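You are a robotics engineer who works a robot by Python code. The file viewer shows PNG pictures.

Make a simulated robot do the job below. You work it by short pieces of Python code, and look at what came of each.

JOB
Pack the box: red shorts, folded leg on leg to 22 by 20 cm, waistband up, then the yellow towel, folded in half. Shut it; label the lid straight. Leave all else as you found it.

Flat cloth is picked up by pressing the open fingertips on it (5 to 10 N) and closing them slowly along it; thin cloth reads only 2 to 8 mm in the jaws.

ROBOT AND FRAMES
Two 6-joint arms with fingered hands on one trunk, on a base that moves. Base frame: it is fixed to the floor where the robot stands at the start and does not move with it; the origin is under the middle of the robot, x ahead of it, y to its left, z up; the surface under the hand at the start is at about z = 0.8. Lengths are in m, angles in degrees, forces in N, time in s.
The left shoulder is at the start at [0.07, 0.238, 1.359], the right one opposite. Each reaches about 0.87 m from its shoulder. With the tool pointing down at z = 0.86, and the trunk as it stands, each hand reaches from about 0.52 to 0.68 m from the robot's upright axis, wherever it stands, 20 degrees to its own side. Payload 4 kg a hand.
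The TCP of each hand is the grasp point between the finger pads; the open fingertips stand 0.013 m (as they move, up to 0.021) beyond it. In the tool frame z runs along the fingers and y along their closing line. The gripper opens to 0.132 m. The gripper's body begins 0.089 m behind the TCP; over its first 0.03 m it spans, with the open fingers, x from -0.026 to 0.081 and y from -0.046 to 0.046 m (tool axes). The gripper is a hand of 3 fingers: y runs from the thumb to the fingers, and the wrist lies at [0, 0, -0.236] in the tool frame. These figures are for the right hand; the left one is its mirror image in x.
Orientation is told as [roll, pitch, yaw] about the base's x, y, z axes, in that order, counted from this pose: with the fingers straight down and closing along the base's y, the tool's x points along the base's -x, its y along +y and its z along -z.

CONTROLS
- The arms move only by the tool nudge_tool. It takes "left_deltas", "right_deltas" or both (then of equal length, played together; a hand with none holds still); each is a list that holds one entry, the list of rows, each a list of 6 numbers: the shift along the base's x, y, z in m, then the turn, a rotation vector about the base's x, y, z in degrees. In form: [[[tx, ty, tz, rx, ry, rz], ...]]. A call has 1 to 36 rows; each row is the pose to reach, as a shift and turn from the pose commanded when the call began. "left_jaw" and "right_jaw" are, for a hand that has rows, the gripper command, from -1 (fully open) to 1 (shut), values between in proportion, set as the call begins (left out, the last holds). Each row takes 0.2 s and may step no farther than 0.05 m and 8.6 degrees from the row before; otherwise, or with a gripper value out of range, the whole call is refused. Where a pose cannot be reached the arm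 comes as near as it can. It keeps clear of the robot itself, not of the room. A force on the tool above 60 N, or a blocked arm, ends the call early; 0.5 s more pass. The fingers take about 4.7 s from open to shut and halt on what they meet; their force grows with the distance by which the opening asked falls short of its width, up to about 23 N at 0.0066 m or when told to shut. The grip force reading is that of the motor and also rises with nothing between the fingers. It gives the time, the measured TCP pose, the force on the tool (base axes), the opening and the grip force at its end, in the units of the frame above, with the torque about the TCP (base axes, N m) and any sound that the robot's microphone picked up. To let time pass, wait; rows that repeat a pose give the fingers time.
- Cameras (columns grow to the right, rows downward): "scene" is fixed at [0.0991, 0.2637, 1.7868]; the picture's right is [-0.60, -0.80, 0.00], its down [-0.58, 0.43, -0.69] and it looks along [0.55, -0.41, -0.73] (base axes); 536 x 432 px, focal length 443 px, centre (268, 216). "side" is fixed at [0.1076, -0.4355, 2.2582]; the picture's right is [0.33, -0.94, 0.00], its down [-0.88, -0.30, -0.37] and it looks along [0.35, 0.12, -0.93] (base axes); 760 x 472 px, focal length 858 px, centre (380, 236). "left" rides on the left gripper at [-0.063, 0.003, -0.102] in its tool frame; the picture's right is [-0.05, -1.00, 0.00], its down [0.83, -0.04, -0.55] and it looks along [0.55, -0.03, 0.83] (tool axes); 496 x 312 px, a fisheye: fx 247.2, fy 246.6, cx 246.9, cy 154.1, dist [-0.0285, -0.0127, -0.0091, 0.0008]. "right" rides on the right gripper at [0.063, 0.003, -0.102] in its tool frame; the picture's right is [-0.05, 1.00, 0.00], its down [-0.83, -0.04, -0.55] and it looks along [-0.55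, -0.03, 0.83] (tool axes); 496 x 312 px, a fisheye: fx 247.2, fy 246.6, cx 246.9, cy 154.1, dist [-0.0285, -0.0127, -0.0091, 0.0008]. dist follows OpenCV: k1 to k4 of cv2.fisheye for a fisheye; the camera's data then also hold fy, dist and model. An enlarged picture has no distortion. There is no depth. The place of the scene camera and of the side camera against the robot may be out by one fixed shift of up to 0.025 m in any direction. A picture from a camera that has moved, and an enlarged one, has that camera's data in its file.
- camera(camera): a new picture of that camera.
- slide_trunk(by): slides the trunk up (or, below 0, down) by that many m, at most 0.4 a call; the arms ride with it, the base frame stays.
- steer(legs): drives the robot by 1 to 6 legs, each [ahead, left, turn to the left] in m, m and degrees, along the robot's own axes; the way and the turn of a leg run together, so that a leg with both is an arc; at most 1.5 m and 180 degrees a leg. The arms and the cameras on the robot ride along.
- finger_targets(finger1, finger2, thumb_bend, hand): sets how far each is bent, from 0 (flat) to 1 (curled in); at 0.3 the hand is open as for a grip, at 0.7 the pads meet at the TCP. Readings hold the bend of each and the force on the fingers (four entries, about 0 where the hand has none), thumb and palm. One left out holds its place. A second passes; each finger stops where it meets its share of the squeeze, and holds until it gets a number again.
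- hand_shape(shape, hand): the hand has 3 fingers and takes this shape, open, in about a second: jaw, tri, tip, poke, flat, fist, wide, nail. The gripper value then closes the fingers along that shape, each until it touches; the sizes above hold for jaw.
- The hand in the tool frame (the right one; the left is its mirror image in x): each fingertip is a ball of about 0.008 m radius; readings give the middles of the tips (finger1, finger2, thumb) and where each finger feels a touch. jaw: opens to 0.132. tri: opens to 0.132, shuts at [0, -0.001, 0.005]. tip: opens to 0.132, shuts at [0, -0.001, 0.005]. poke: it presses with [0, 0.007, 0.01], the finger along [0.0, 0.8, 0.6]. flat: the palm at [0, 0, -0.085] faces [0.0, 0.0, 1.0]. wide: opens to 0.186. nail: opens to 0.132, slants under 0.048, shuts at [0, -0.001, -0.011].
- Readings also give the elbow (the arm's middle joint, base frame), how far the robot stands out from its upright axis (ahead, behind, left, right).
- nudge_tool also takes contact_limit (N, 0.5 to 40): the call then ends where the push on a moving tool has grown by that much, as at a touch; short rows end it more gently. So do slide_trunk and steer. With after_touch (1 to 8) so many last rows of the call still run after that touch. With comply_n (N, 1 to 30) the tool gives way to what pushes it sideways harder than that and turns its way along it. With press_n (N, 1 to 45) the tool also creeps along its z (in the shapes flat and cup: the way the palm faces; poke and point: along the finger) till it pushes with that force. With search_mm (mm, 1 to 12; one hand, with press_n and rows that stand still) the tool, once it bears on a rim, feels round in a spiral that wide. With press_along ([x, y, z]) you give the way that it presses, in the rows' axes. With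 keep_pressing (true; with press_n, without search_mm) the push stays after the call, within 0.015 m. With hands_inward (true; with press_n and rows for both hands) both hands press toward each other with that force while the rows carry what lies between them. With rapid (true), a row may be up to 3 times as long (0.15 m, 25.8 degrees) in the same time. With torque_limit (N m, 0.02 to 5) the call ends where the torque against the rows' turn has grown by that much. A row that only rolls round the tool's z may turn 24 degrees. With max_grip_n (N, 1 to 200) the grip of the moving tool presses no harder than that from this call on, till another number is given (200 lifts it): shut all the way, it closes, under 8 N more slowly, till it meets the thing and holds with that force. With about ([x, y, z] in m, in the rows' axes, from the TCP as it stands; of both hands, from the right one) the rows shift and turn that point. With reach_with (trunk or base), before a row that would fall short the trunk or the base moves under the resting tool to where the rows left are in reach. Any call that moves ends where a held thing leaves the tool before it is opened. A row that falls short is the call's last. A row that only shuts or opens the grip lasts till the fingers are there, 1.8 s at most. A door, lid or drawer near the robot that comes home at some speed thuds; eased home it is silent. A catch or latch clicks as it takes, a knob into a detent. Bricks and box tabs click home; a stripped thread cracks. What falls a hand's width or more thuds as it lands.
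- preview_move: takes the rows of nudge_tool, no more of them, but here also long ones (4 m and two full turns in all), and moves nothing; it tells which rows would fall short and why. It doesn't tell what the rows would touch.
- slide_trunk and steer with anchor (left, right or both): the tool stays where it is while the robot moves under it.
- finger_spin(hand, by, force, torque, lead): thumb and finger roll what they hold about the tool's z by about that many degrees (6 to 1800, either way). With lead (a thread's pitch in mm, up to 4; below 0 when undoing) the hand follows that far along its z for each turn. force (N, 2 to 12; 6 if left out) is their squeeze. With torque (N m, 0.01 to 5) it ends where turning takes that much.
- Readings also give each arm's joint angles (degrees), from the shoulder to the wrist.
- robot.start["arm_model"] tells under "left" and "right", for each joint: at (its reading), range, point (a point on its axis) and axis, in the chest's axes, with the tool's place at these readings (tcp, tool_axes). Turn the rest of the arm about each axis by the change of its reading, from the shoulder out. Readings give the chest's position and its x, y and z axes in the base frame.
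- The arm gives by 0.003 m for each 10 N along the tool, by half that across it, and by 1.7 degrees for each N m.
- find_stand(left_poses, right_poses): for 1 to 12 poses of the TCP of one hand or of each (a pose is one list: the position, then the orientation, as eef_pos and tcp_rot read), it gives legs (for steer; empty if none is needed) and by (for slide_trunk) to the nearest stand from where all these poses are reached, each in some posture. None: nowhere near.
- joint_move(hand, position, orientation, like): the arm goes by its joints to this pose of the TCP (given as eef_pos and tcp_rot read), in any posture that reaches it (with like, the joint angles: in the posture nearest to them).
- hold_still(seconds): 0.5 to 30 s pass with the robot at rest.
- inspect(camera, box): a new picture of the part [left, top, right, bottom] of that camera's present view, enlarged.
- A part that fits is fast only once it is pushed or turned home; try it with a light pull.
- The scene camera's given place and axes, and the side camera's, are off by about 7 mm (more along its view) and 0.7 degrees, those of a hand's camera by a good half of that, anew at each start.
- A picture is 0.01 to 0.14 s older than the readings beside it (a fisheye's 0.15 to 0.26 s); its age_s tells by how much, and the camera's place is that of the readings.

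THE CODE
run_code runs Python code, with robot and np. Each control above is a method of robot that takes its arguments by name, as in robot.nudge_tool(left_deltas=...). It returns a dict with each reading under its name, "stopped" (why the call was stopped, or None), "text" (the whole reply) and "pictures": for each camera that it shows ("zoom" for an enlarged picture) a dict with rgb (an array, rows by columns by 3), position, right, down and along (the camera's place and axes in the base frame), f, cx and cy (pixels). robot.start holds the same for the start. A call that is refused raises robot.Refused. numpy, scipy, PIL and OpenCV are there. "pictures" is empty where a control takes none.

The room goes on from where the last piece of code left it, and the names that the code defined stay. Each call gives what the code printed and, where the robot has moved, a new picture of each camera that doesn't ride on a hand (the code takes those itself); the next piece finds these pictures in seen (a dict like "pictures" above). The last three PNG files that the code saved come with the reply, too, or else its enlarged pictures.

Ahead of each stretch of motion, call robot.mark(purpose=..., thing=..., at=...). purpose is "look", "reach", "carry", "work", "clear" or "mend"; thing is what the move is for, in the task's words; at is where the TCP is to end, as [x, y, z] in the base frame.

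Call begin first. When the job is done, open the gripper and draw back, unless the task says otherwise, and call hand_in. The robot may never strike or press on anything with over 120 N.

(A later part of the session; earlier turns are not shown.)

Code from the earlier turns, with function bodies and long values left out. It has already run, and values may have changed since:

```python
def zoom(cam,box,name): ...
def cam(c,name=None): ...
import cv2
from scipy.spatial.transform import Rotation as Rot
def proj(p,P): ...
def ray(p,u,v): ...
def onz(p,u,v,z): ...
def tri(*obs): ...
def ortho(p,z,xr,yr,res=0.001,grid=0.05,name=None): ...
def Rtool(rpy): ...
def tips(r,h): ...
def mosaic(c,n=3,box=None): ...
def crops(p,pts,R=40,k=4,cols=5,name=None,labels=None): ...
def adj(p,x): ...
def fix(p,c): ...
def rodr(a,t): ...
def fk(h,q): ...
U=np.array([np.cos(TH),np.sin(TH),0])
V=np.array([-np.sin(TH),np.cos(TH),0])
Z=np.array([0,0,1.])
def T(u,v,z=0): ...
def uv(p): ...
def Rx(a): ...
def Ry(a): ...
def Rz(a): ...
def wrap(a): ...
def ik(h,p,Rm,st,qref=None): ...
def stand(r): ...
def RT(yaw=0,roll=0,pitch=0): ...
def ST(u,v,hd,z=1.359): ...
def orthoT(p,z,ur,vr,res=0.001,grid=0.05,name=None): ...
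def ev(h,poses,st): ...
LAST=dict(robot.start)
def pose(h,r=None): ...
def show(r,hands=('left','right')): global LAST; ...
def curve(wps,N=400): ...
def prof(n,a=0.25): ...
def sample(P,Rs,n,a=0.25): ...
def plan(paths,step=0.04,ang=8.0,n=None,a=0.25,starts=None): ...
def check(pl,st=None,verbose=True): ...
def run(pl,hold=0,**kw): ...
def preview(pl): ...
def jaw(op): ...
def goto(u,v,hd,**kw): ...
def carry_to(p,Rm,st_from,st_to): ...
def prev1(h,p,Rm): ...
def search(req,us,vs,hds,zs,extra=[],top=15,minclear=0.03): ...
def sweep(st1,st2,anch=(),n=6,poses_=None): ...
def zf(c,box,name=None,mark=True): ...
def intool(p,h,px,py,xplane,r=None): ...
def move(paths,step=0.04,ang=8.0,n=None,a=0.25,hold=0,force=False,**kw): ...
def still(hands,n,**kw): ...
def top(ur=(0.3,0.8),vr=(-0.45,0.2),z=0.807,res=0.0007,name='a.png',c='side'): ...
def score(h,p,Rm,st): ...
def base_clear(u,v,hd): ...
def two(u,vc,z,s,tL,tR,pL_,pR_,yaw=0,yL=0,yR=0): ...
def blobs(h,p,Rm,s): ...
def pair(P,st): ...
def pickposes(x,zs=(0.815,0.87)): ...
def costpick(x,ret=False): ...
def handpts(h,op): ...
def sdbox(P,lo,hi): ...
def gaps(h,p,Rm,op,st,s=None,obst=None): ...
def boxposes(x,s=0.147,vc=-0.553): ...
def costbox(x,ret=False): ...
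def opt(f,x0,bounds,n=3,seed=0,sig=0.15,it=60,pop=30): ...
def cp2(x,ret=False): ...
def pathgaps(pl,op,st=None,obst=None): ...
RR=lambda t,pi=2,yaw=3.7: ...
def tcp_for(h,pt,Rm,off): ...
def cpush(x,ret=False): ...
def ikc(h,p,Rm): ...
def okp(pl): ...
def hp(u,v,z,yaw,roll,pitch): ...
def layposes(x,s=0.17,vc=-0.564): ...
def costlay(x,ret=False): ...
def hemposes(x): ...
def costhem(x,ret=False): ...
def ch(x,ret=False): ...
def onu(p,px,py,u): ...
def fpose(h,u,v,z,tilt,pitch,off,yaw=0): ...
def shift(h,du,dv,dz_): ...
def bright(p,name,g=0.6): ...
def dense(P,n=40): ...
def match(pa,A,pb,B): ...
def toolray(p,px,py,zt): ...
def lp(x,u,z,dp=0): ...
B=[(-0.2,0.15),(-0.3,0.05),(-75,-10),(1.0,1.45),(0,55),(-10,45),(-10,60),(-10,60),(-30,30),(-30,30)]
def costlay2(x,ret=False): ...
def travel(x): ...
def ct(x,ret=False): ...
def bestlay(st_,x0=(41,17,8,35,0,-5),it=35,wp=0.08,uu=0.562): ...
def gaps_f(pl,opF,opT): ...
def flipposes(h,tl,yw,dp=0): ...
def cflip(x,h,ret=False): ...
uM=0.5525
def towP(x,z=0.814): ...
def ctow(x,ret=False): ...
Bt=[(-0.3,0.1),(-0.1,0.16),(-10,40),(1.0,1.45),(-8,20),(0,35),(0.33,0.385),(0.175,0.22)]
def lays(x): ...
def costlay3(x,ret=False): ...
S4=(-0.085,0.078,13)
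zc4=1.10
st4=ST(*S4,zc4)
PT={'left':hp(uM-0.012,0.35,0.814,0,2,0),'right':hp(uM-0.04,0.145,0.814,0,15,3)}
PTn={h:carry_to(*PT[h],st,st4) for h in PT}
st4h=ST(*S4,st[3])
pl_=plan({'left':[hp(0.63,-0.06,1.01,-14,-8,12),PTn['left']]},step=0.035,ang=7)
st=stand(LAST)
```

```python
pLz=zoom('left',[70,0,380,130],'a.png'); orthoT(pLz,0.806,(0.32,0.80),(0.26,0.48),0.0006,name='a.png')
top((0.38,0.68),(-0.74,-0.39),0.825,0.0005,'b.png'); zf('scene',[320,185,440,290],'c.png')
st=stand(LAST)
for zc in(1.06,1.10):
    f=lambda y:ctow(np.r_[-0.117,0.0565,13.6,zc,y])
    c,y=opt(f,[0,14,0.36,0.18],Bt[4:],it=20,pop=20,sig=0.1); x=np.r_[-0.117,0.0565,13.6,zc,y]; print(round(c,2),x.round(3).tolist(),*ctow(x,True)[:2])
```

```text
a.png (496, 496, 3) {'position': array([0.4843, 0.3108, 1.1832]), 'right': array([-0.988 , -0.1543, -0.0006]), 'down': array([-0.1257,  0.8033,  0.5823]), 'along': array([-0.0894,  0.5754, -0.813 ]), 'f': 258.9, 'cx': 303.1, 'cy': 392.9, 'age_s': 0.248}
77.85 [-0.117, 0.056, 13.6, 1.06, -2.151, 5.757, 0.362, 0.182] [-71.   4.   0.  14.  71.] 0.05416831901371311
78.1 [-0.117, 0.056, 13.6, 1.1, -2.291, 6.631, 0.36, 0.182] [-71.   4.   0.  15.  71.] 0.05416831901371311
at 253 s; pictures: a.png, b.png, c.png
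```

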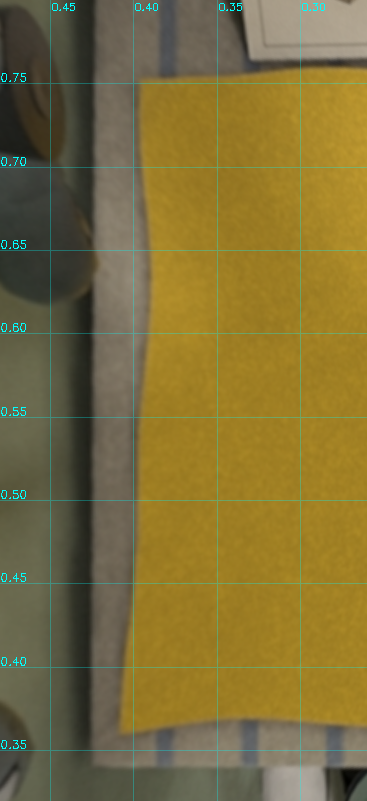

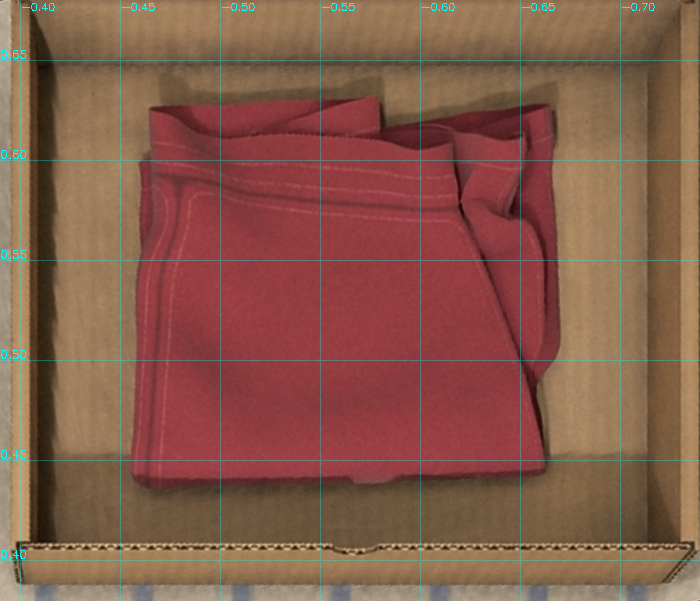

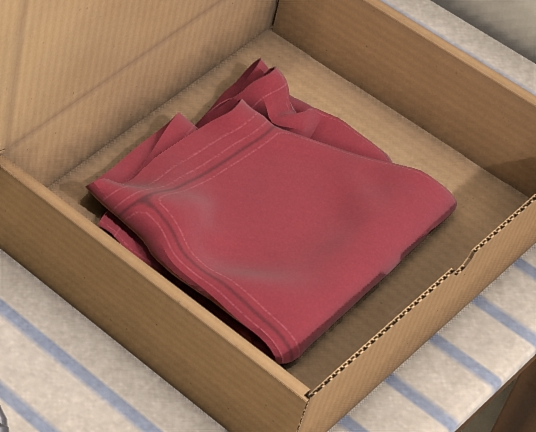

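```python
goto(-0.085,0.080,13.3)
st=stand(LAST); b=uv(LAST['chest position']); print(base_clear(b[0],b[1],st[2]-5))
uM=0.554
for zc in(1.07,1.10,1.13):
    f=lambda y:ctow(np.r_[b[0],b[1],st[2]-5,zc,y])
    c,y=opt(f,[0,14,0.36,0.18],Bt[4:],it=20,pop=20,sig=0.1); x=np.r_[b[0],b[1],st[2]-5,zc,y]; print(round(c,2),x.round(3).tolist(),*ctow(x,True))
```

```text
t=254.9 stopped=None base [-0.0804  0.0795  1.3697] hd 13.0
  left uvz [0.5423 0.3546 1.0824] yaw,roll,pitch [-89.4   1.9   0.2] F [-0.3  0.5 -0.4] open 0.0576 grip 0.2 ff [0.1, 0.0, 0.0, 0.0, 0.0, 0.1] q [63.3, -12.3, 0.0, 43.7, -7.8, -107.2, -4.0]
  right uvz [ 0.5024 -0.0516  0.9793] yaw,roll,pitch [-54.  -11.2 -11.7] F [-0.2 -0.5 -0.4] open 0.03 grip 0.0 ff [0.0, 0.0, 0.0, 0.1, 0.0, 0.0] q [20.9, -5.8, 0.0, 98.0, -20.4, -109.1, -28.2]
0.032657730923054906
2.8 [-0.08, 0.08, 13.0, 1.07, -1.292, 21.542, 0.363, 0.196] [ 9.  6. 11. 11. 70.] 0.032657730923054906 [array([  70.,  -11.,   36.,   -5., -106.,   -4.]), array([  54.,  -15.,   64.,   12., -109.,   29.])] [{'table': 0.001, 'lwall': 0.022}, {'table': -0.003}]
2.06 [-0.08, 0.08, 13.0, 1.1, 0.079, 17.007, 0.363, 0.175] [ 8.  6. 18.  8. 70.] 0.032657730923054906 [array([  68.,  -10.,   34.,   -4., -103.,   -5.]), array([  52.,  -14.,   63.,    7., -109.,   26.])] [{'table': 0.001, 'lwall': 0.016}, {'table': -0.002}]
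2.22 [-0.08, 0.08, 13.0, 1.13, -0.629, 17.791, 0.364, 0.175] [ 9.  6. 19.  9. 70.] 0.032657730923054906 [array([ 67., -10.,  32.,  -5., -99.,  -4.]), array([  49.,  -14.,   62.,    8., -105.,   25.])] [{'table': 0.001, 'lwall': 0.019}, {'table': -0.002}]
at 255 s; pictures: scene, side
```

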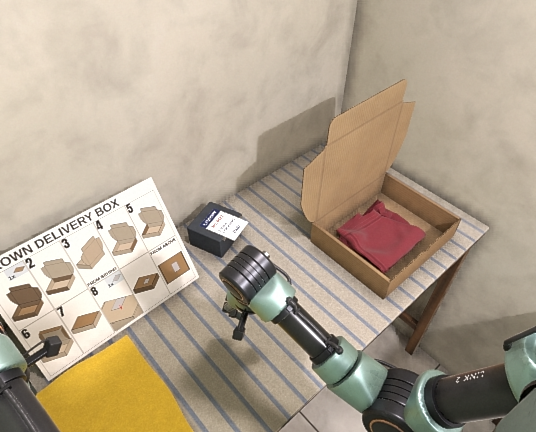

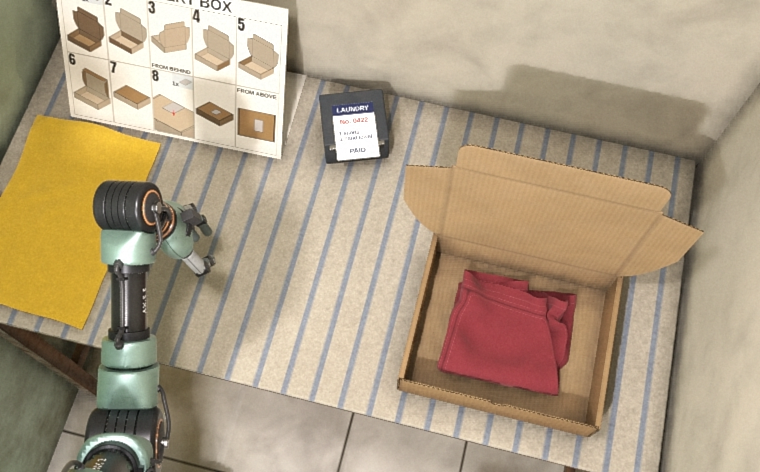

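```python
zc4=1.10; dzt=st[3]-zc4; st4=(st[0],st[1],st[2],zc4)
PT={'left':hp(0.555,0.364,0.83,0,1,0.8),'right':hp(0.5525,0.179,0.83,0,17,3.5)}
print(np.round(pair(PT,st4)),np.round(pair({'left':hp(0.555,0.364,0.814,0,1,1),'right':hp(0.5525,0.179,0.814,0,17,8)},st4)))
P={'left':[(PT['left'][0]+Z*dzt,PT['left'][1])],'right':[hp(0.535,0.07,1.03,18,6,12),(PT['right'][0]+Z*dzt,PT['right'][1])]}
pl_=plan(P,step=0.035,ang=7); ok=check(pl_) and okp(pl_); pathgaps(pl_,0.06); print(ok)
```

```text
[10.  2. 16.] [10. -3. 16.]
 plan left rows 11 margin 8 maxdq 1 v range 0.33 0.36 bad [] qend [  68.  -10.   37.   -5. -105.   -5.] elbow [0.24 0.34 1.28]
 plan right rows 11 margin 2 maxdq 7 v range -0.07 0.11 bad [] qend [  50.  -16.   69.    4. -110.   26.] elbow [0.27 0.01 1.2 ]
  gaps left {'lwall': 0.02}
  gaps right {}
True
at 255 s; pictures: scene, side
```

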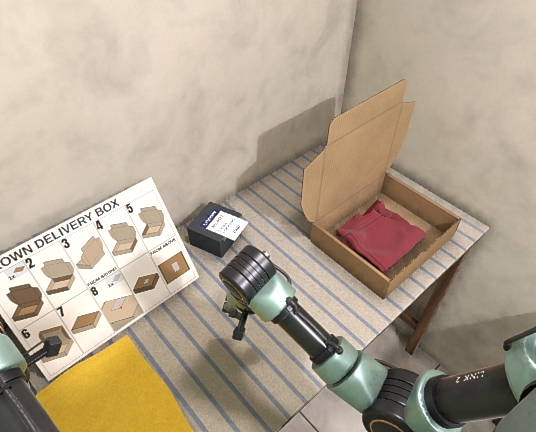

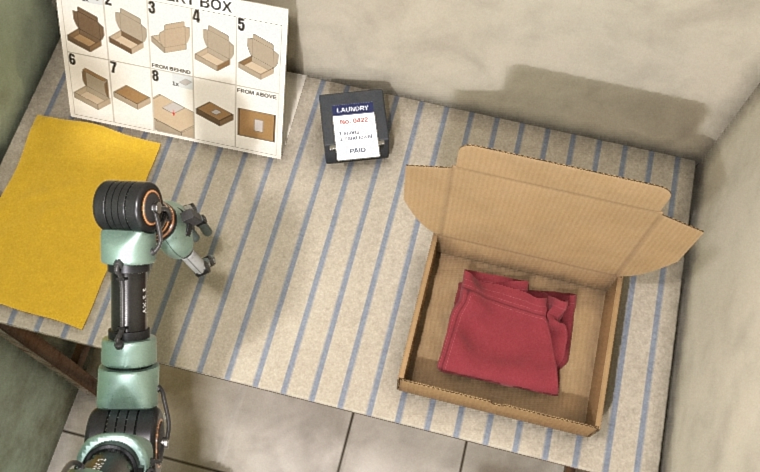

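```python
for zc in(1.06,1.10,1.14,1.17):
  s_=(st[0],st[1],st[2],zc)
  for vr,tl,yw in((0.179,17,0),(0.177,19,0),(0.177,17,8),(0.177,19,-8)):
    print(zc,vr,tl,yw,[np.round(pair({'left':hp(0.555,0.364,0.815,0,1,1),'right':hp(0.5525,vr,0.815,yw,tl,pi)},s_)).tolist() for pi in(3.5,7)])
```

```text
1.06 0.179 17 0 [[7.0, 3.0, 16.0], [7.0, -1.0, 16.0]]
1.06 0.177 19 0 [[7.0, 3.0, 19.0], [7.0, 1.0, 19.0]]
1.06 0.177 17 8 [[7.0, 2.0, 18.0], [7.0, 3.0, 19.0]]
1.06 0.177 19 -8 [[7.0, 1.0, 18.0], [7.0, -3.0, 18.0]]
1.1 0.179 17 0 [[10.0, 2.0, 16.0], [10.0, -2.0, 16.0]]
1.1 0.177 19 0 [[10.0, 3.0, 19.0], [10.0, -0.0, 19.0]]
1.1 0.177 17 8 [[10.0, 5.0, 18.0], [10.0, 2.0, 19.0]]
1.1 0.177 19 -8 [[10.0, 0.0, 18.0], [10.0, -4.0, 18.0]]
1.14 0.179 17 0 [[10.0, 1.0, 16.0], [10.0, -2.0, 16.0]]
1.14 0.177 19 0 [[10.0, 3.0, 19.0], [10.0, -1.0, 19.0]]
1.14 0.177 17 8 [[10.0, 4.0, 18.0], [10.0, 1.0, 19.0]]
1.14 0.177 19 -8 [[10.0, -0.0, 18.0], [10.0, -4.0, 18.0]]
1.17 0.179 17 0 [[6.0, 1.0, 16.0], [6.0, -2.0, 16.0]]
1.17 0.177 19 0 [[6.0, 3.0, 19.0], [6.0, -0.0, 19.0]]
1.17 0.177 17 8 [[6.0, 4.0, 18.0], [6.0, 1.0, 19.0]]
1.17 0.177 19 -8 [[6.0, -0.0, 18.0], [6.0, -4.0, 18.0]]
at 255 s; pictures: none, as the robot has not moved
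```

```python
PT={'left':hp(0.555,0.364,0.83,0,1,0.8),'right':hp(0.5525,0.178,0.83,8,17,3.5)}
P={'left':[(PT['left'][0]+Z*dzt,PT['left'][1])],'right':[hp(0.535,0.07,1.03,20,6,12),(PT['right'][0]+Z*dzt,PT['right'][1])]}
pl_=plan(P,step=0.035,ang=7); assert check(pl_) and okp(pl_)
run(pl_,right_jaw=jaw(0.057))
show(robot.slide_trunk(by=-float(dzt)))
for h in('left','right'): print(uv(tips(LAST,h)).round(4))
cam('left','a.png'); cam('right','b.png')
```

```text
plan left rows 11 margin 8 maxdq 1 v range 0.33 0.36 bad [] qend [  68.  -10.   37.   -5. -105.   -5.] elbow [0.24 0.34 1.28]
 plan right rows 11 margin 4 maxdq 6 v range -0.07 0.11 bad [] qend [  52.  -15.   66.    7. -110.   18.] elbow [0.28 0.   1.2 ]
t=258.3 stopped=None base [-0.0821  0.0789  1.3697] hd 13.0
  left uvz [0.5532 0.3632 1.101 ] yaw,roll,pitch [-89.9   0.9  -0.9] F [-0.1 -0.3  0. ] open 0.0576 grip 0.1 ff [0.0, 0.0, 0.1, 0.1, 0.0, 0.1] q [67.8, -10.9, 0.0, 38.4, -5.1, -105.4, -4.6]
  right uvz [0.5513 0.1775 1.1003] yaw,roll,pitch [-81.6  17.3  -1.2] F [-0.3 -0.4 -0.3] open 0.0562 grip 0.0 ff [0.0, 0.0, 0.0, 0.0, 0.0, 0.0] q [51.5, -14.8, 0.0, 67.2, 6.5, -110.9, 18.5]
   left joints allow a turn about the tool's z of: [160.0, -170.0] | right joints allow a turn about the tool's z of: [150.0, -190.0]
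t=261.9 stopped=None base [-0.0829  0.0787  1.0994] hd 13.0
  left uvz [0.553  0.3631 0.8311] yaw,roll,pitch [-89.9   0.9  -1. ] F [-0.2  0.3 -0.1] open 0.0576 grip 0.1 ff [0.0, 0.0, 0.0, 0.0, 0.0, 0.0] q [67.9, -10.9, 0.0, 38.3, -5.1, -105.3, -4.6]
  right uvz [0.5511 0.1776 0.8312] yaw,roll,pitch [-81.6  17.3  -1.2] F [-0.6 -0.  -0.4] open 0.0562 grip 0.0 ff [0.0, 0.0, 0.1, 0.1, 0.0, 0.1] q [51.8, -14.8, 0.0, 66.9, 6.6, -111.0, 18.6]
[[0.5903 0.3517 0.8267]
 [0.59   0.3758 0.826 ]
 [0.5152 0.3635 0.8263]]
[[0.585  0.1958 0.8325]
 [0.5883 0.1728 0.8247]
 [0.5143 0.1737 0.8257]]
at 262 s; pictures: scene, side, a.png, b.png
```

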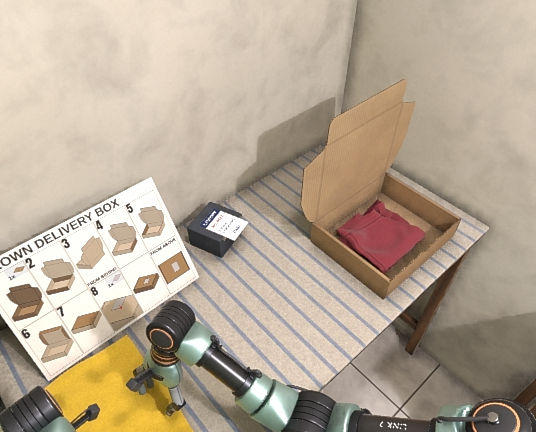

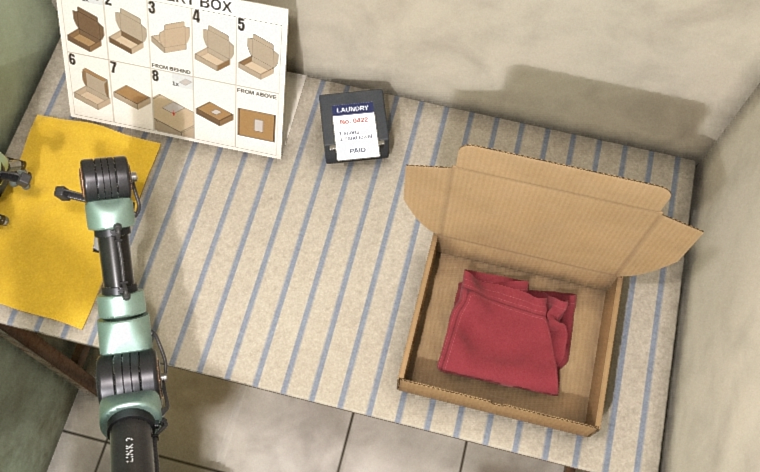

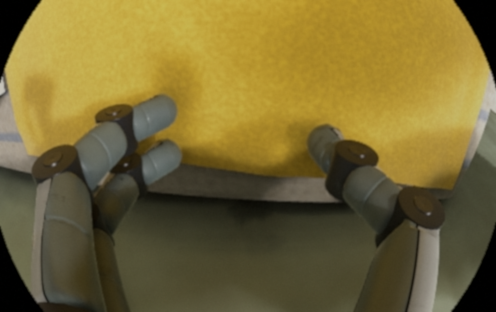

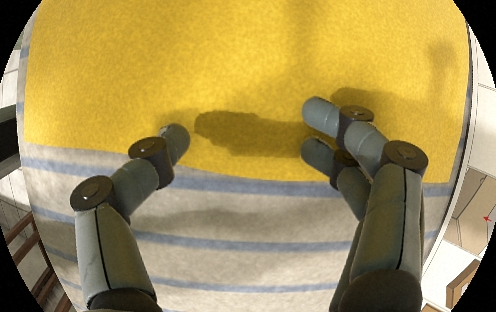

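```python
def fishproj(c,p,X):
    d=np.array(X)-p['position']; x=np.stack([d@p['right'],d@p['down'],d@p['along']],-1)
    r=np.hypot(x[...,0],x[...,1]); th=np.arctan2(r,x[...,2]); k=[-0.0285,-0.0127,-0.0091,0.0008]
    td=th*(1+k[0]*th**2+k[1]*th**4+k[2]*th**6+k[3]*th**8)
    return 246.9+247.2*td*x[...,0]/r,154.1+246.6*td*x[...,1]/r
for h,v_ in(('left',0.35),('left',0.37),('right',0.19),('right',0.175)):
    p=cam(h); us=np.arange(0.33,0.78,0.001); X=np.array([T(u,v_,0.805) for u in us]); a,b=fishproj(h,p,X)
    px=cv2.remap(p['rgb'],a.astype(np.float32)[None],b.astype(np.float32)[None],cv2.INTER_LINEAR)[0].astype(float)
    yel=(px[:,0]-px[:,2])/(px[:,0]+px[:,2]+1)>0.35
    print(h,v_,us[yel].min().round(3),us[yel].max().round(3),((us[yel].min()+us[yel].max())/2).round(4),a[[0,-1]].round())
```

```text
left 0.35 0.364 0.758 0.561 [485.   6.]
left 0.37 0.36 0.759 0.5595 [478.  11.]
right 0.19 0.372 0.74 0.556 [  4. 474.]
right 0.175 0.354 0.739 0.5465 [  5. 471.]
at 262 s; pictures: none, as the robot has not moved
```

```python
rl=[[*(U*0.004*s-Z*0.010*s),0,0,0] for s in(0.35,0.75,1,1,1,1,1)]
rr=[[*(U*0.001*s+V*0.001*s-Z*0.009*s),0,0,0] for s in(0.35,0.75,1,1,1,1,1)]
show(robot.nudge_tool(left_deltas=[np.round(rl,5).tolist()],right_deltas=[np.round(rr,5).tolist()],press_n=7,press_along=[0,0,-1]))
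for h in('left','right'): print(uv(tips(LAST,h)).round(4))
```

```text
t=263.8 stopped=None base [-0.0853  0.078   1.1001] hd 13.0
  left uvz [0.5556 0.3637 0.8165] yaw,roll,pitch [-89.8   1.   -1. ] F [-1.5  0.7  7.8] open 0.0562 grip 0.1 ff [0.0, 0.0, 0.1, 0.0, 0.0, 0.0] q [68.9, -10.6, 0.0, 33.3, -4.8, -101.4, -4.3]
  right uvz [0.5519 0.1782 0.8188] yaw,roll,pitch [-81.6  17.4  -1.1] F [ 0.2 -0.2  6.9] open 0.0564 grip 0.0 ff [0.0, 0.0, 0.0, 0.0, 0.0, 0.1] q [51.3, -14.5, 0.0, 65.0, 6.7, -108.8, 18.2]
   left joints allow a turn about the tool's z of: [160.0, -170.0] | right joints allow a turn about the tool's z of: [150.0, -190.0]
[[0.5929 0.3524 0.812 ]
 [0.5911 0.3757 0.8116]
 [0.5175 0.3637 0.8109]]
[[0.5858 0.1963 0.8201]
 [0.5891 0.1734 0.8122]
 [0.5152 0.1742 0.8134]]
at 264 s; pictures: scene, side
```

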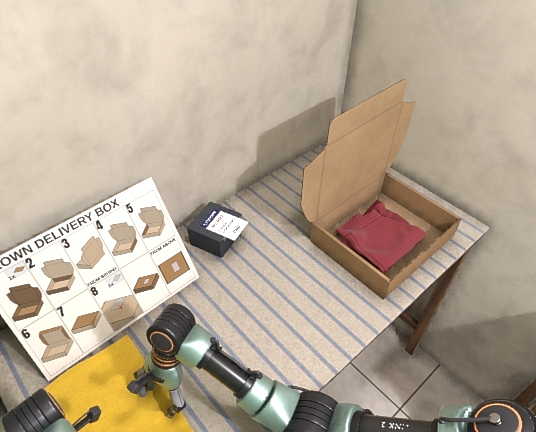

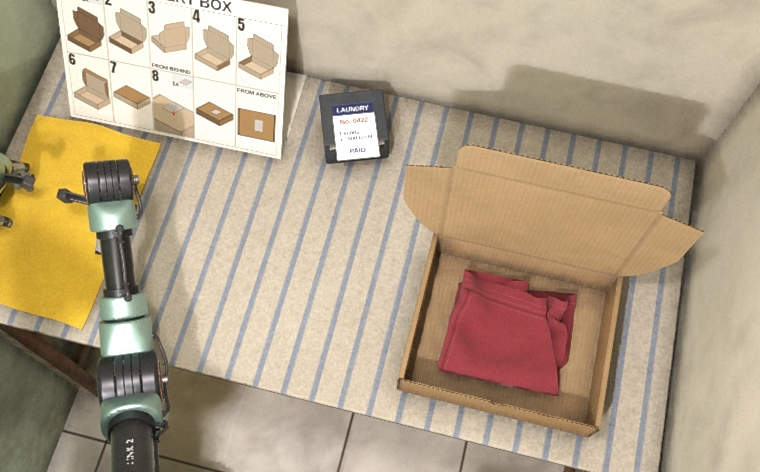

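```python
ax=-(Rz(8)@V)
dl=[1.5,1.8,2.0,2.3,2.6,3.0,3.4,3.8,4,4,4,4]
rr=[[0,0,0,*(ax*d)] for d in dl]; rl=[[0]*6]*len(dl)
t=robot.preview_move(right_deltas=[np.round(rr,4).tolist()])['text']; print(t[:200])
assert 'fall short' not in t
show(robot.nudge_tool(left_deltas=[rl],right_deltas=[np.round(rr,4).tolist()],left_jaw=1,right_jaw=1,press_n=7,press_along=[0,0,-1]))
for h in('left','right'): print(uv(tips(LAST,h)).round(4))
cam('left','a.png'); cam('right','b.png')
```

```text
every row is in reach
right fingertips at the last pose, as now bent (base frame): [[0.566, 0.246, 0.818], [0.572, 0.224, 0.811], [0.499, 0.219, 0.806]]
t=266.8 stopped=None base [-0.0844  0.0782  1.1001] hd 13.0
  left uvz [0.5578 0.3627 0.817 ] yaw,roll,pitch [-89.9   0.9  -1.3] F [ 2.5 -1.   7.3] open 0.0217 grip 11.4 ff [0.1, 0.0, 0.0, 0.1, 0.0, 0.0] q [68.9, -10.7, 0.0, 33.6, -4.7, -101.2, -4.3]
  right uvz [0.5517 0.1789 0.8188] yaw,roll,pitch [-81.5  17.9  -4.9] F [-0.8  1.3  4.7] open 0.0131 grip 23.0 ff [0.0, 0.1, 0.0, 0.0, 0.0, 0.0] q [48.0, -15.7, 0.0, 70.7, 4.1, -107.8, 16.4]
   left joints allow a turn about the tool's z of: [160.0, -170.0] | right joints allow a turn about the tool's z of: [150.0, -180.0]
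[[0.5622 0.3511 0.8107]
 [0.5595 0.3751 0.811 ]
 [0.5214 0.3627 0.812 ]]
[[0.5415 0.1899 0.8209]
 [0.55   0.1672 0.8138]
 [0.5297 0.1762 0.8136]]
at 267 s; pictures: scene, side, a.png, b.png
```

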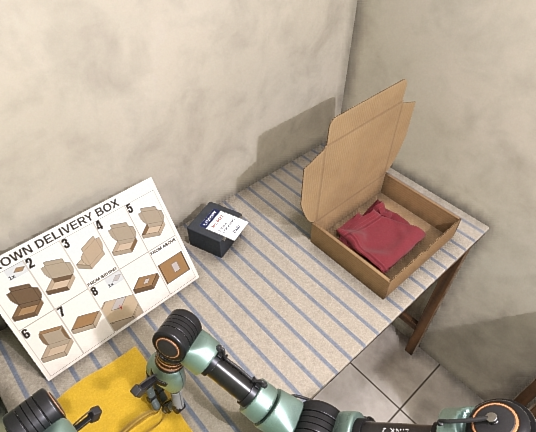

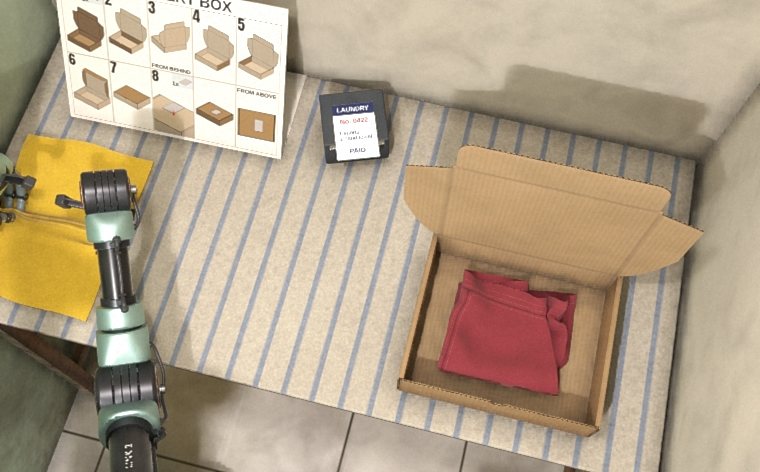

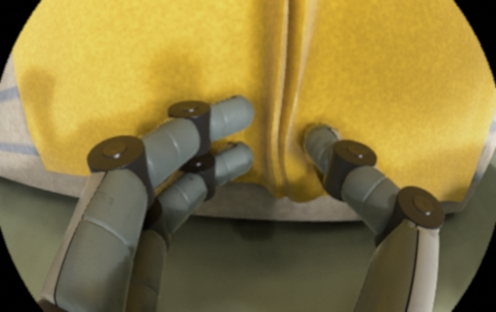

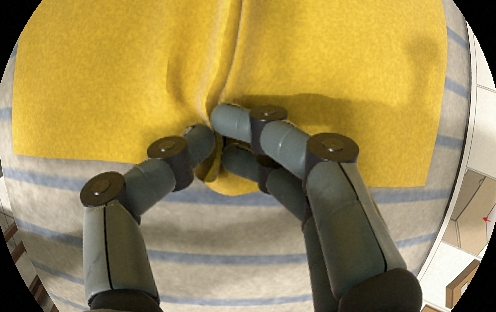

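```python
still(('left','right'),6,press_n=3,press_along=[0,0,-1])
for h in('left','right'): print(uv(tips(LAST,h)).round(4),LAST[h+'_bend'])
pLz=zoom('left',[170,20,370,220],'a.png'); pRz=zoom('right',[130,20,330,220],'b.png')
```

```text
t=268.6 stopped=None base [-0.084   0.0782  1.1001] hd 13.0
  left uvz [0.5562 0.3624 0.8148] yaw,roll,pitch [-89.8   0.8  -0.9] F [ 0.3 -2.1  3.1] open 0.0125 grip 22.6 ff [0.1, 0.0, 0.1, 0.0, 0.0, 0.1] q [68.7, -10.7, 0.0, 33.5, -4.8, -101.5, -4.2]
  right uvz [0.5518 0.1783 0.8206] yaw,roll,pitch [-81.5  17.8  -4.9] F [-0.8  0.7  2.9] open 0.0104 grip 23.3 ff [0.1, 0.1, 0.1, 0.1, 0.0, 0.1] q [48.1, -15.7, 0.0, 71.0, 4.0, -108.1, 16.4]
   left joints allow a turn about the tool's z of: [160.0, -170.0] | right joints allow a turn about the tool's z of: [150.0, -180.0]
[[0.5515 0.3512 0.8126]
 [0.5499 0.374  0.8128]
 [0.5302 0.3624 0.8132]] [0.75, 0.76, 0.58]
[[0.5432 0.1898 0.8214]
 [0.5491 0.1662 0.815 ]
 [0.5299 0.1755 0.8154]] [0.76, 0.76, 0.59]
a.png (496, 496, 3) {'position': array([0.5303, 0.3448, 0.916 ]), 'right': array([-0.9898, -0.1416, -0.0161]), 'down': array([-0.1257,  0.8147,  0.566 ]), 'along': array([-0.0671,  0.5623, -0.8242]), 'f': 495.6, 'cx': 181.4, 'cy': 344.0, 'age_s': 0.221}
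b.png (496, 496, 3) {'position': array([0.5157, 0.2523, 0.9357]), 'right': array([0.9773, 0.1776, 0.1156]), 'down': array([ 0.1393, -0.9494,  0.2815]), 'along': array([ 0.1597, -0.2591, -0.9526]), 'f': 499.6, 'cx': 296.6, 'cy': 343.3, 'age_s': 0.235}
at 269 s; pictures: scene, side, a.png, b.png
```

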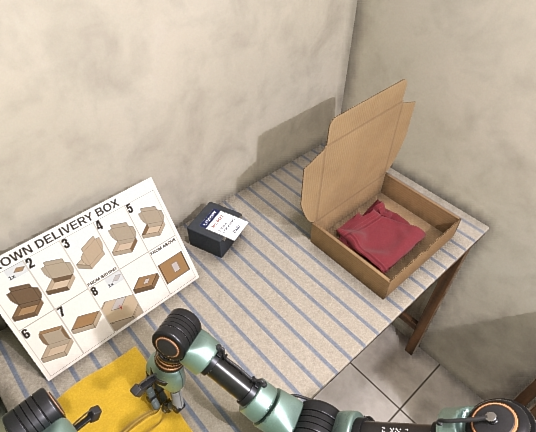

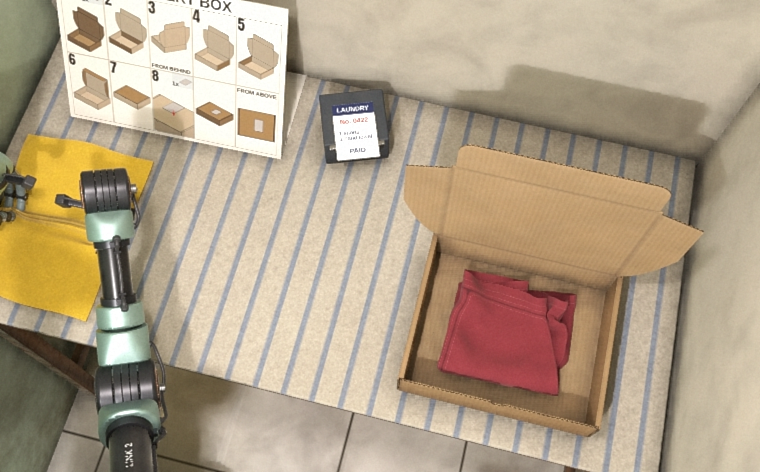

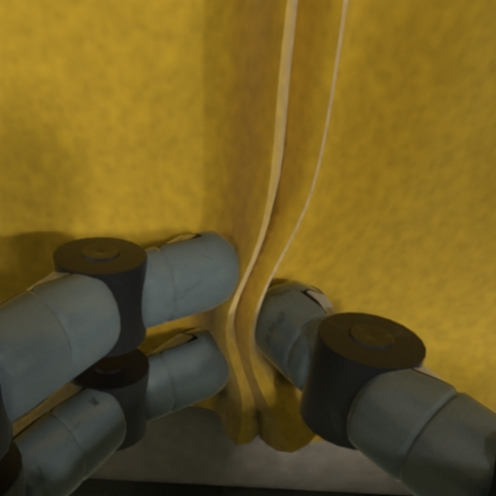

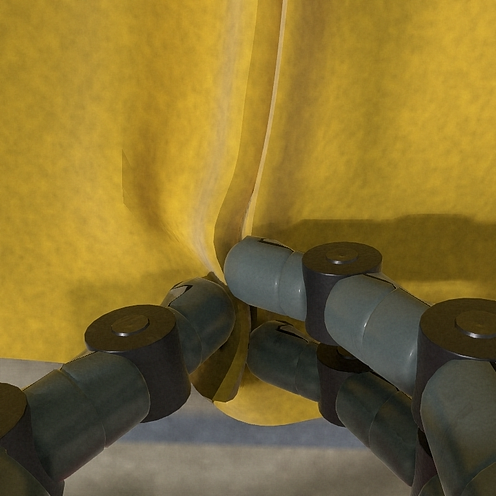

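```python
robot.mark(purpose='carry',thing='yellow towel',at=T(0.58,-0.472,0.86).tolist())
show(robot.slide_trunk(by=0.20))
cam('left','a.png'); cam('right','b.png'); zf('scene',[0,270,220,432],'c.png')
```

```text
t=271.7 stopped=None base [-0.0821  0.079   1.2996] hd 13.0
  left uvz [0.5573 0.3636 1.0121] yaw,roll,pitch [-89.8   0.9  -0.9] F [-0.1 -1.3 -0.5] open 0.0125 grip 23.1 ff [0.0, 0.0, 0.1, 0.1, 0.0, 0.0] q [68.4, -10.7, 0.0, 33.9, -4.9, -101.5, -4.3]
  right uvz [0.5522 0.1787 1.0172] yaw,roll,pitch [-81.5  17.8  -4.9] F [-0.5  1.1 -0.1] open 0.0099 grip 22.9 ff [0.0, 0.0, 0.1, 0.0, 0.1, 0.1] q [47.6, -15.8, 0.0, 71.4, 3.8, -108.0, 16.4]
at 273 s; pictures: scene, side, a.png, b.png, c.png
```

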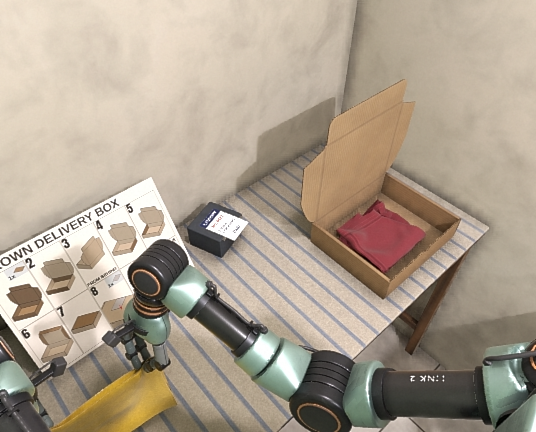

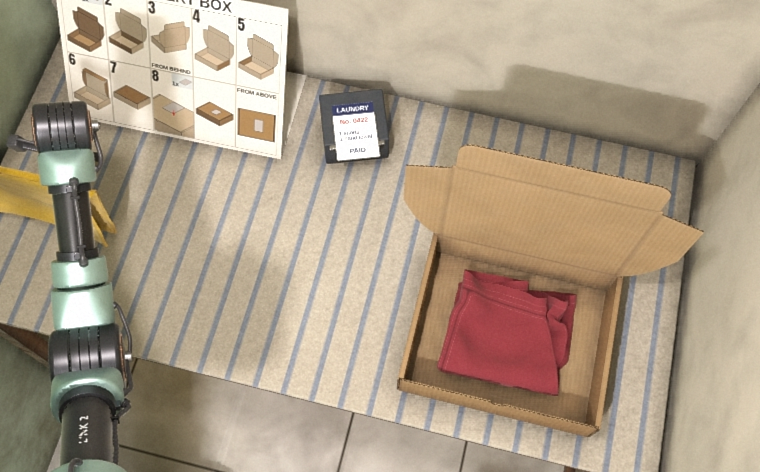

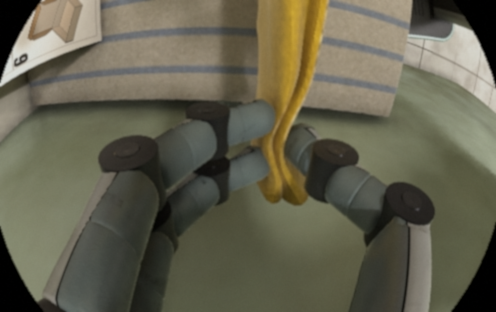

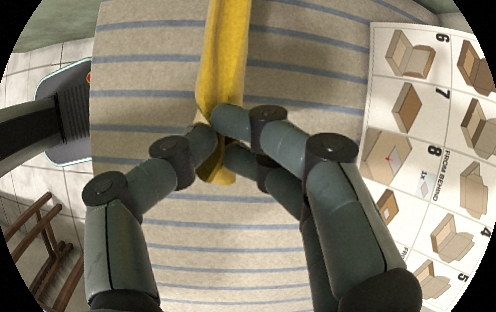

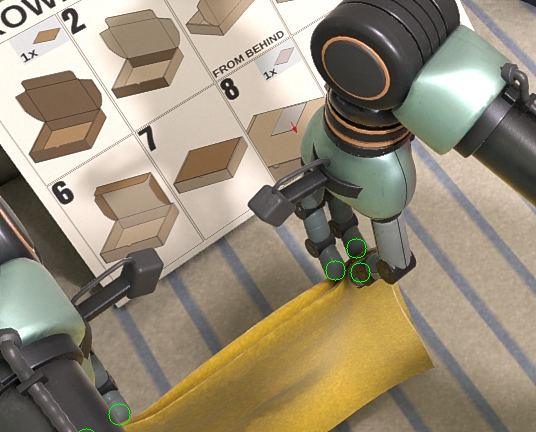

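```python
sH=0.184; vc=-0.566; oP=[0,-0.016,0.003]
def lp(x,u,z,dp=0):
    tL_,tR_,pL_,pR_,yL,yR=x[4:10]
    return {'left':fpose('left',u,vc+sH/2,z,-tL_,pL_+dp,oP,yL),'right':fpose('right',u,vc-sH/2,z,tR_,pR_+dp,oP,yR)}
def lays(x): return [(lp(x,0.578,0.856),0.005),(lp(x,0.576,0.87),0.03),(lp(x,0.53,0.925),0.005)]
def costlay3(x,ret=False):
    sc=[]; st_=ST(*x[:4])
    for P,op in lays(x): sc+=pair(P,st_)+[min(v for k,v in gaps(h,*P[h],op,st_).items())*800 for h in P]
    sc=np.array(sc)
    if ret: return np.round(sc).reshape(3,-1),base_clear(*x[:3]),[{k:round(v,3) for k,v in gaps(h,*P[h],op,st_).items() if v<0.02} for P,op in lays(x) for h in P],[uv(ik(h,*lays(x)[2][0][h],st_)['el']).round(2) for h in('left','right')]
    return np.sqrt((np.maximum(0,6-sc)**2).sum())+max(0,0.04-base_clear(*x[:3]))*2000+0.002*((x[4]-0)**2+(x[5]-17)**2)+0.08*(max(x[6],0)+max(x[7],0))+0.006*(x[8]**2+(x[9]-5)**2)
for sd,x0 in enumerate([[0.02,-0.127,-41,1.15,30,12,8,30,0,-5],[-0.05,-0.125,-36,1.10,20,8,8,45,0,-5],[0.07,-0.135,-46,1.15,35,15,8,30,0,-5]]):
    c,x=opt(costlay3,x0,B,seed=sd,it=45,pop=28,sig=0.06); print(round(c,2),x.round(3).tolist(),*costlay3(x,True),sep='\n ')
```

```text
7.29
 [-0.077, -0.121, -35.613, 1.04, 18.221, 3.875, 16.706, 58.161, 2.611, -1.463]
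 [[11.  7. 34.  9. 30.]
 [10. 10. 34.  6. 30.]
 [ 6. 19. 34. 48. 15.]]
 0.04450633066732551
 [{'lid': 0.015, 'flaps': 0.012}, {}, {'lid': 0.011, 'flaps': 0.008}, {}, {}, {'sidetab': 0.019}]
 [array([ 0.3 , -0.22,  0.96]), array([ 0.1 , -0.51,  0.93])]
6.89
 [-0.081, -0.124, -36.804, 1.048, 7.314, 0.269, 16.061, 57.598, 2.386, -1.992]
 [[10.  7. 22.  9. 32.]
 [10. 10. 22.  6. 35.]
 [ 6. 16. 22. 48. 17.]]
 0.040700662722056025
 [{'lid': 0.015, 'flaps': 0.012}, {}, {'lid': 0.011, 'flaps': 0.008}, {}, {}, {}]
 [array([ 0.3 , -0.23,  1.  ]), array([ 0.09, -0.5 ,  0.93])]
9.31
 [0.039, -0.119, -51.971, 1.155, 32.001, 6.518, 19.494, 59.941, -0.24, -0.065]
 [[21.  6. 49.  7. 24.]
 [19.  7. 49.  5. 31.]
 [ 6.  6. 49. 20. 43.]]
 0.045093853793351846
 [{'lid': 0.014, 'flaps': 0.011, 'table': 0.009}, {}, {'lid': 0.01, 'flaps': 0.007, 'table': 0.013}, {}, {}, {}]
 [array([ 0.33, -0.19,  0.89]), array([ 0.11, -0.47,  0.98])]
at 273 s; pictures: none, as the robot has not moved
```

```python
def cl4(x,ret=False):
    sc=[]; st_=ST(*x[:4]); xt=np.r_[x[:4],x[10:16]]
    L=[(lp(x,0.575,0.856),0.005),(lp(x,0.573,0.87),0.03),(lp(xt,0.53,0.93),0.005)]
    for P,op in L: sc+=pair(P,st_)+[min(v for k,v in gaps(h,*P[h],op,st_).items())*800 for h in P]
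    s2=ST(x[0]-0.23,x[1]-0.01,x[2],x[3]); g=gaps('right',*carry_to(*L[2][0]['right'],s2,st_),0.005,s2)
    sc=np.array(sc+[min(g['sidetab'],g['rwall']-0.01)*600])
    if ret: return np.round(sc[:-1]).reshape(3,-1),round(sc[-1]),base_clear(*x[:3]),[uv(ik(h,*L[2][0][h],st_)['el']).round(2) for h in('left','right')]
    return np.sqrt((np.maximum(0,6-sc)**2).sum())+max(0,0.04-base_clear(*x[:3]))*2000+0.002*((x[4]-0)**2+(x[5]-17)**2)+0.001*(x[10]**2+(x[11]-17)**2)+0.08*(max(x[6],0)+max(x[7],0))+0.01*(x[12]+x[13])+0.006*(x[8]**2+(x[9]-5)**2)+0.003*(x[14]**2+(x[15]-5)**2)
B4=B[:7]+[(-10,68)]+B[8:]+B[4:]
for sd,x0 in enumerate([[-0.02,-0.125,-40,1.13,22,8,16,55,0,-2,30,15,14,45,0,0],[0.03,-0.127,-44,1.14,30,12,16,50,0,-2,38,18,12,40,0,0]]):
    c,x=opt(cl4,x0,B4,seed=sd,it=55,pop=32,sig=0.05); print(round(c,2),x.round(3).tolist(),*cl4(x,True),sep='\n ')
    if sd==0 or c<cb: cb,xb=c,x
```

```text
6.15
 [-0.048, -0.125, -35.188, 1.109, 6.439, 6.396, 13.502, 49.525, 1.55, -0.452, 15.833, 10.737, -9.828, 39.235, 0.103, 2.128]
 [[ 6.  7. 24. 10. 33.]
 [ 6. 10. 24.  6. 35.]
 [ 8.  7. 45.  6. 56.]]
 38
 0.04024370160935331
 [array([ 0.37, -0.2 ,  1.06]), array([ 0.14, -0.53,  1.07])]
7.18
 [0.021, -0.12, -46.358, 1.166, 11.726, 1.843, 13.794, 45.402, 2.006, 0.141, 28.848, 3.167, 13.207, 36.451, -3.059, 4.917]
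 [[ 7.  6. 22. 10. 33.]
 [ 7.  9. 22.  6. 34.]
 [ 6. 10. 39. 42. 58.]]
 50
 0.041609458728451565
 [array([ 0.34, -0.19,  0.92]), array([ 0.15, -0.5 ,  1.07])]
at 273 s; pictures: none, as the robot has not moved
```

```python
S5=(-0.045,-0.125,-35.5); zc5=1.109; st5=ST(*S5,zc5); st=stand(LAST)
for xt in([15,11,10,42,0,2],[22,12,10,42,0,2],[22,12,4,42,0,2]):
    PT=lp(np.r_[0,0,0,0,xt],0.525,0.93); print(xt,np.round(pair(PT,st5)))
PT=lp(np.r_[0,0,0,0,22,12,6,42,0,2],0.525,0.93); print(np.round(pair(PT,st5)))
PTn={h:carry_to(*PT[h],st,st5) for h in PT}
def pinchpt(P): return P[0]+P[1]@np.array(oP)
def arc2(P0,P1,ts=(0.33,0.66,1.0)):
    "waypoints that keep the two pinch points at a steady distance"
    from scipy.spatial.transform import Slerp
    a={h:pinchpt(P0[h]) for h in P0}; b={h:pinchpt(P1[h]) for h in P0}
    c0,c1=(a['left']+a['right'])/2,(b['left']+b['right'])/2; d0,d1=a['left']-a['right'],b['left']-b['right']; out={h:[] for h in P0}
    for t in ts:
        d=d0*(1-t)+d1*t; d*=(np.linalg.norm(d0)*(1-t)+np.linalg.norm(d1)*t-0.003*np.sin(np.pi*t))/np.linalg.norm(d); c=c0*(1-t)+c1*t
        for h,sg in(('left',1),('right',-1)):
            Rm=Slerp([0,1],Rot.from_matrix([P0[h][1],P1[h][1]]))(t).as_matrix(); out[h].append((c+sg*d/2-Rm@np.array(oP),Rm))
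    return out
pl_=plan(arc2({h:pose(h) for h in PT},PTn),step=0.03,ang=6); print(check(pl_),okp(pl_)); pathgaps(pl_,0.005)
print([np.round(pair({h:(pl_[h][0][i],pl_[h][1][i].as_matrix()) for h in pl_},st)).tolist() for i in range(len(pl_['left'][0]))])
print([round(float(np.linalg.norm(pinchpt((pl_['left'][0][i],pl_['left'][1][i].as_matrix()))-pinchpt((pl_['right'][0][i],pl_['right'][1][i].as_matrix())))),4) for i in range(len(pl_['left'][0]))])
S1=(-0.275,-0.12,-35.5); st1=ST(*S1,st[3])
for t in np.linspace(0,1,6):
    s_=tuple(np.array(st)*(1-t)+np.array(st1)*t); print(round(base_clear(*uv([s_[0],s_[1],0])[:2],s_[2]-5),3),[(uv(carry_to(*PTn[h],s_,st)[0]).round(2).tolist(),{k:round(v,3) for k,v in gaps(h,*carry_to(*PTn[h],s_,st),0.005,s_).items() if v<0.08}) for h in('left','right')])
```

```text
[15, 11, 10, 42, 0, 2] [ 1. 18. 34.]
[22, 12, 10, 42, 0, 2] [ 2. 15. 42.]
[22, 12, 4, 42, 0, 2] [ 5. 15. 45.]
[ 6. 15. 44.]
 plan left rows 13 margin 5 maxdq 6 v range 0.31 0.36 bad [] qend [  59.  -15.   70.    3. -109.   48.] elbow [0.22 0.31 1.17]
 plan right rows 13 margin 2 maxdq 7 v range -0.06 0.10 bad [] qend [ 72.  -1.  37.  34. -82. -38.] elbow [ 0.34 -0.06  1.23]
True True
  gaps left {'lwall': 0.016}
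  gaps right {}
[[10.0, 2.0, 19.0], [9.0, 4.0, 20.0], [8.0, 7.0, 22.0], [8.0, 11.0, 24.0], [8.0, 13.0, 27.0], [7.0, 14.0, 29.0], [6.0, 16.0, 31.0], [5.0, 18.0, 34.0], [5.0, 19.0, 37.0], [5.0, 21.0, 40.0], [5.0, 21.0, 42.0], [6.0, 17.0, 43.0], [6.0, 15.0, 44.0]]
[0.1862, 0.1856, 0.1846, 0.1833, 0.1818, 0.1804, 0.1798, 0.18, 0.1808, 0.1818, 0.1829, 0.1837, 0.184]
0.033 [([0.57, 0.29, 1.13], {'lwall': 0.051}), ([0.7, 0.16, 1.13], {})]
0.1 [([0.55, 0.14, 1.13], {}), ([0.67, -0.01, 1.13], {})]
0.131 [([0.52, -0.02, 1.13], {}), ([0.61, -0.18, 1.13], {})]
0.145 [([0.47, -0.17, 1.13], {}), ([0.53, -0.35, 1.13], {})]
0.096 [([0.4, -0.32, 1.13], {}), ([0.43, -0.51, 1.13], {})]
0.045 [([0.31, -0.47, 1.13], {}), ([0.3, -0.65, 1.13], {})]
at 275 s; pictures: scene, side
```

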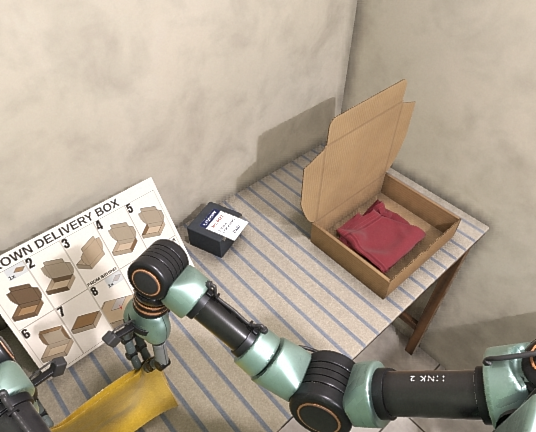

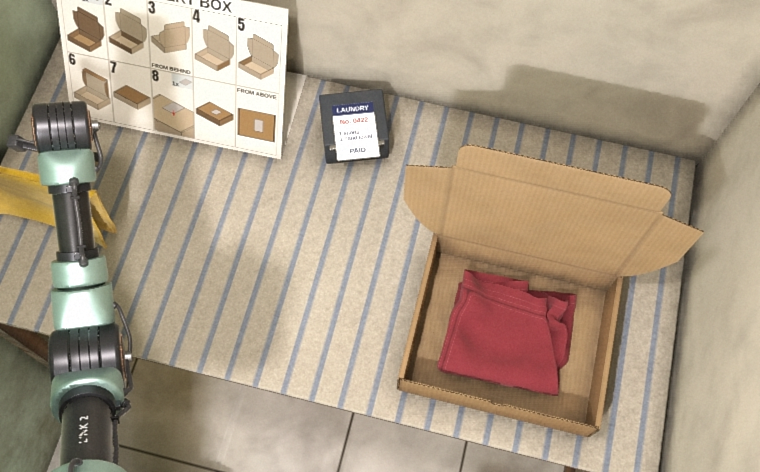

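```python
run(pl_)
goto(-0.275,-0.108,-35.5)
st=stand(LAST); b=uv(LAST['chest position']); print(base_clear(b[0],b[1],st[2]-5),[uv(pinchpt(pose(h))).round(3) for h in('left','right')])
zf('scene',[380,120,536,330],'a.png'); cam('left','b.png'); cam('right','c.png')
```

```text
t=277.8 stopped=None base [-0.0821  0.0782  1.2996] hd 13.0
  left uvz [0.5657 0.2859 1.1252] yaw,roll,pitch [-40.9  -9.8 -20.3] F [ 1.7 -1.5 -0.3] open 0.011 grip 22.9 ff [0.0, 0.0, 0.0, 0.0, 0.1, 0.0] q [59.2, -16.2, 0.0, 70.0, 2.0, -109.7, 47.5]
  right uvz [0.7024 0.159  1.1341] yaw,roll,pitch [-42.1  39.8 -19.3] F [-2.5  1.5  0. ] open 0.0074 grip 22.5 ff [0.0, 0.0, 0.1, 0.0, 0.0, 0.0] q [71.1, -0.2, 0.0, 39.7, 34.4, -83.3, -37.0]
   left joints allow a turn about the tool's z of: [220.0, -120.0] | right joints allow a turn about the tool's z of: [210.0, -130.0]
t=281.2 stopped=None base [-0.3216 -0.0167  1.2996] hd -33.7
  left uvz [ 0.2718 -0.3487  1.1252] yaw,roll,pitch [-88.5 -21.5  -6.6] F [-0.  -0.3 -0.2] open 0.0103 grip 23.2 ff [0.1, 0.1, 0.0, 0.0, 0.0, 0.0] q [59.2, -16.2, 0.0, 69.9, 2.0, -109.8, 47.4]
  right uvz [ 0.2729 -0.5352  1.1344] yaw,roll,pitch [-87.6  14.4 -41.5] F [-0.4  1.1 -0.4] open 0.0074 grip 23.2 ff [0.0, 0.0, 0.1, 0.1, 0.1, 0.1] q [71.1, -0.3, 0.0, 39.7, 34.3, -83.3, -36.8]
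0.09336927512623061 [array([ 0.256, -0.35 ,  1.121]), array([ 0.263, -0.535,  1.122])]
at 283 s; pictures: scene, side, a.png, b.png, c.png
```

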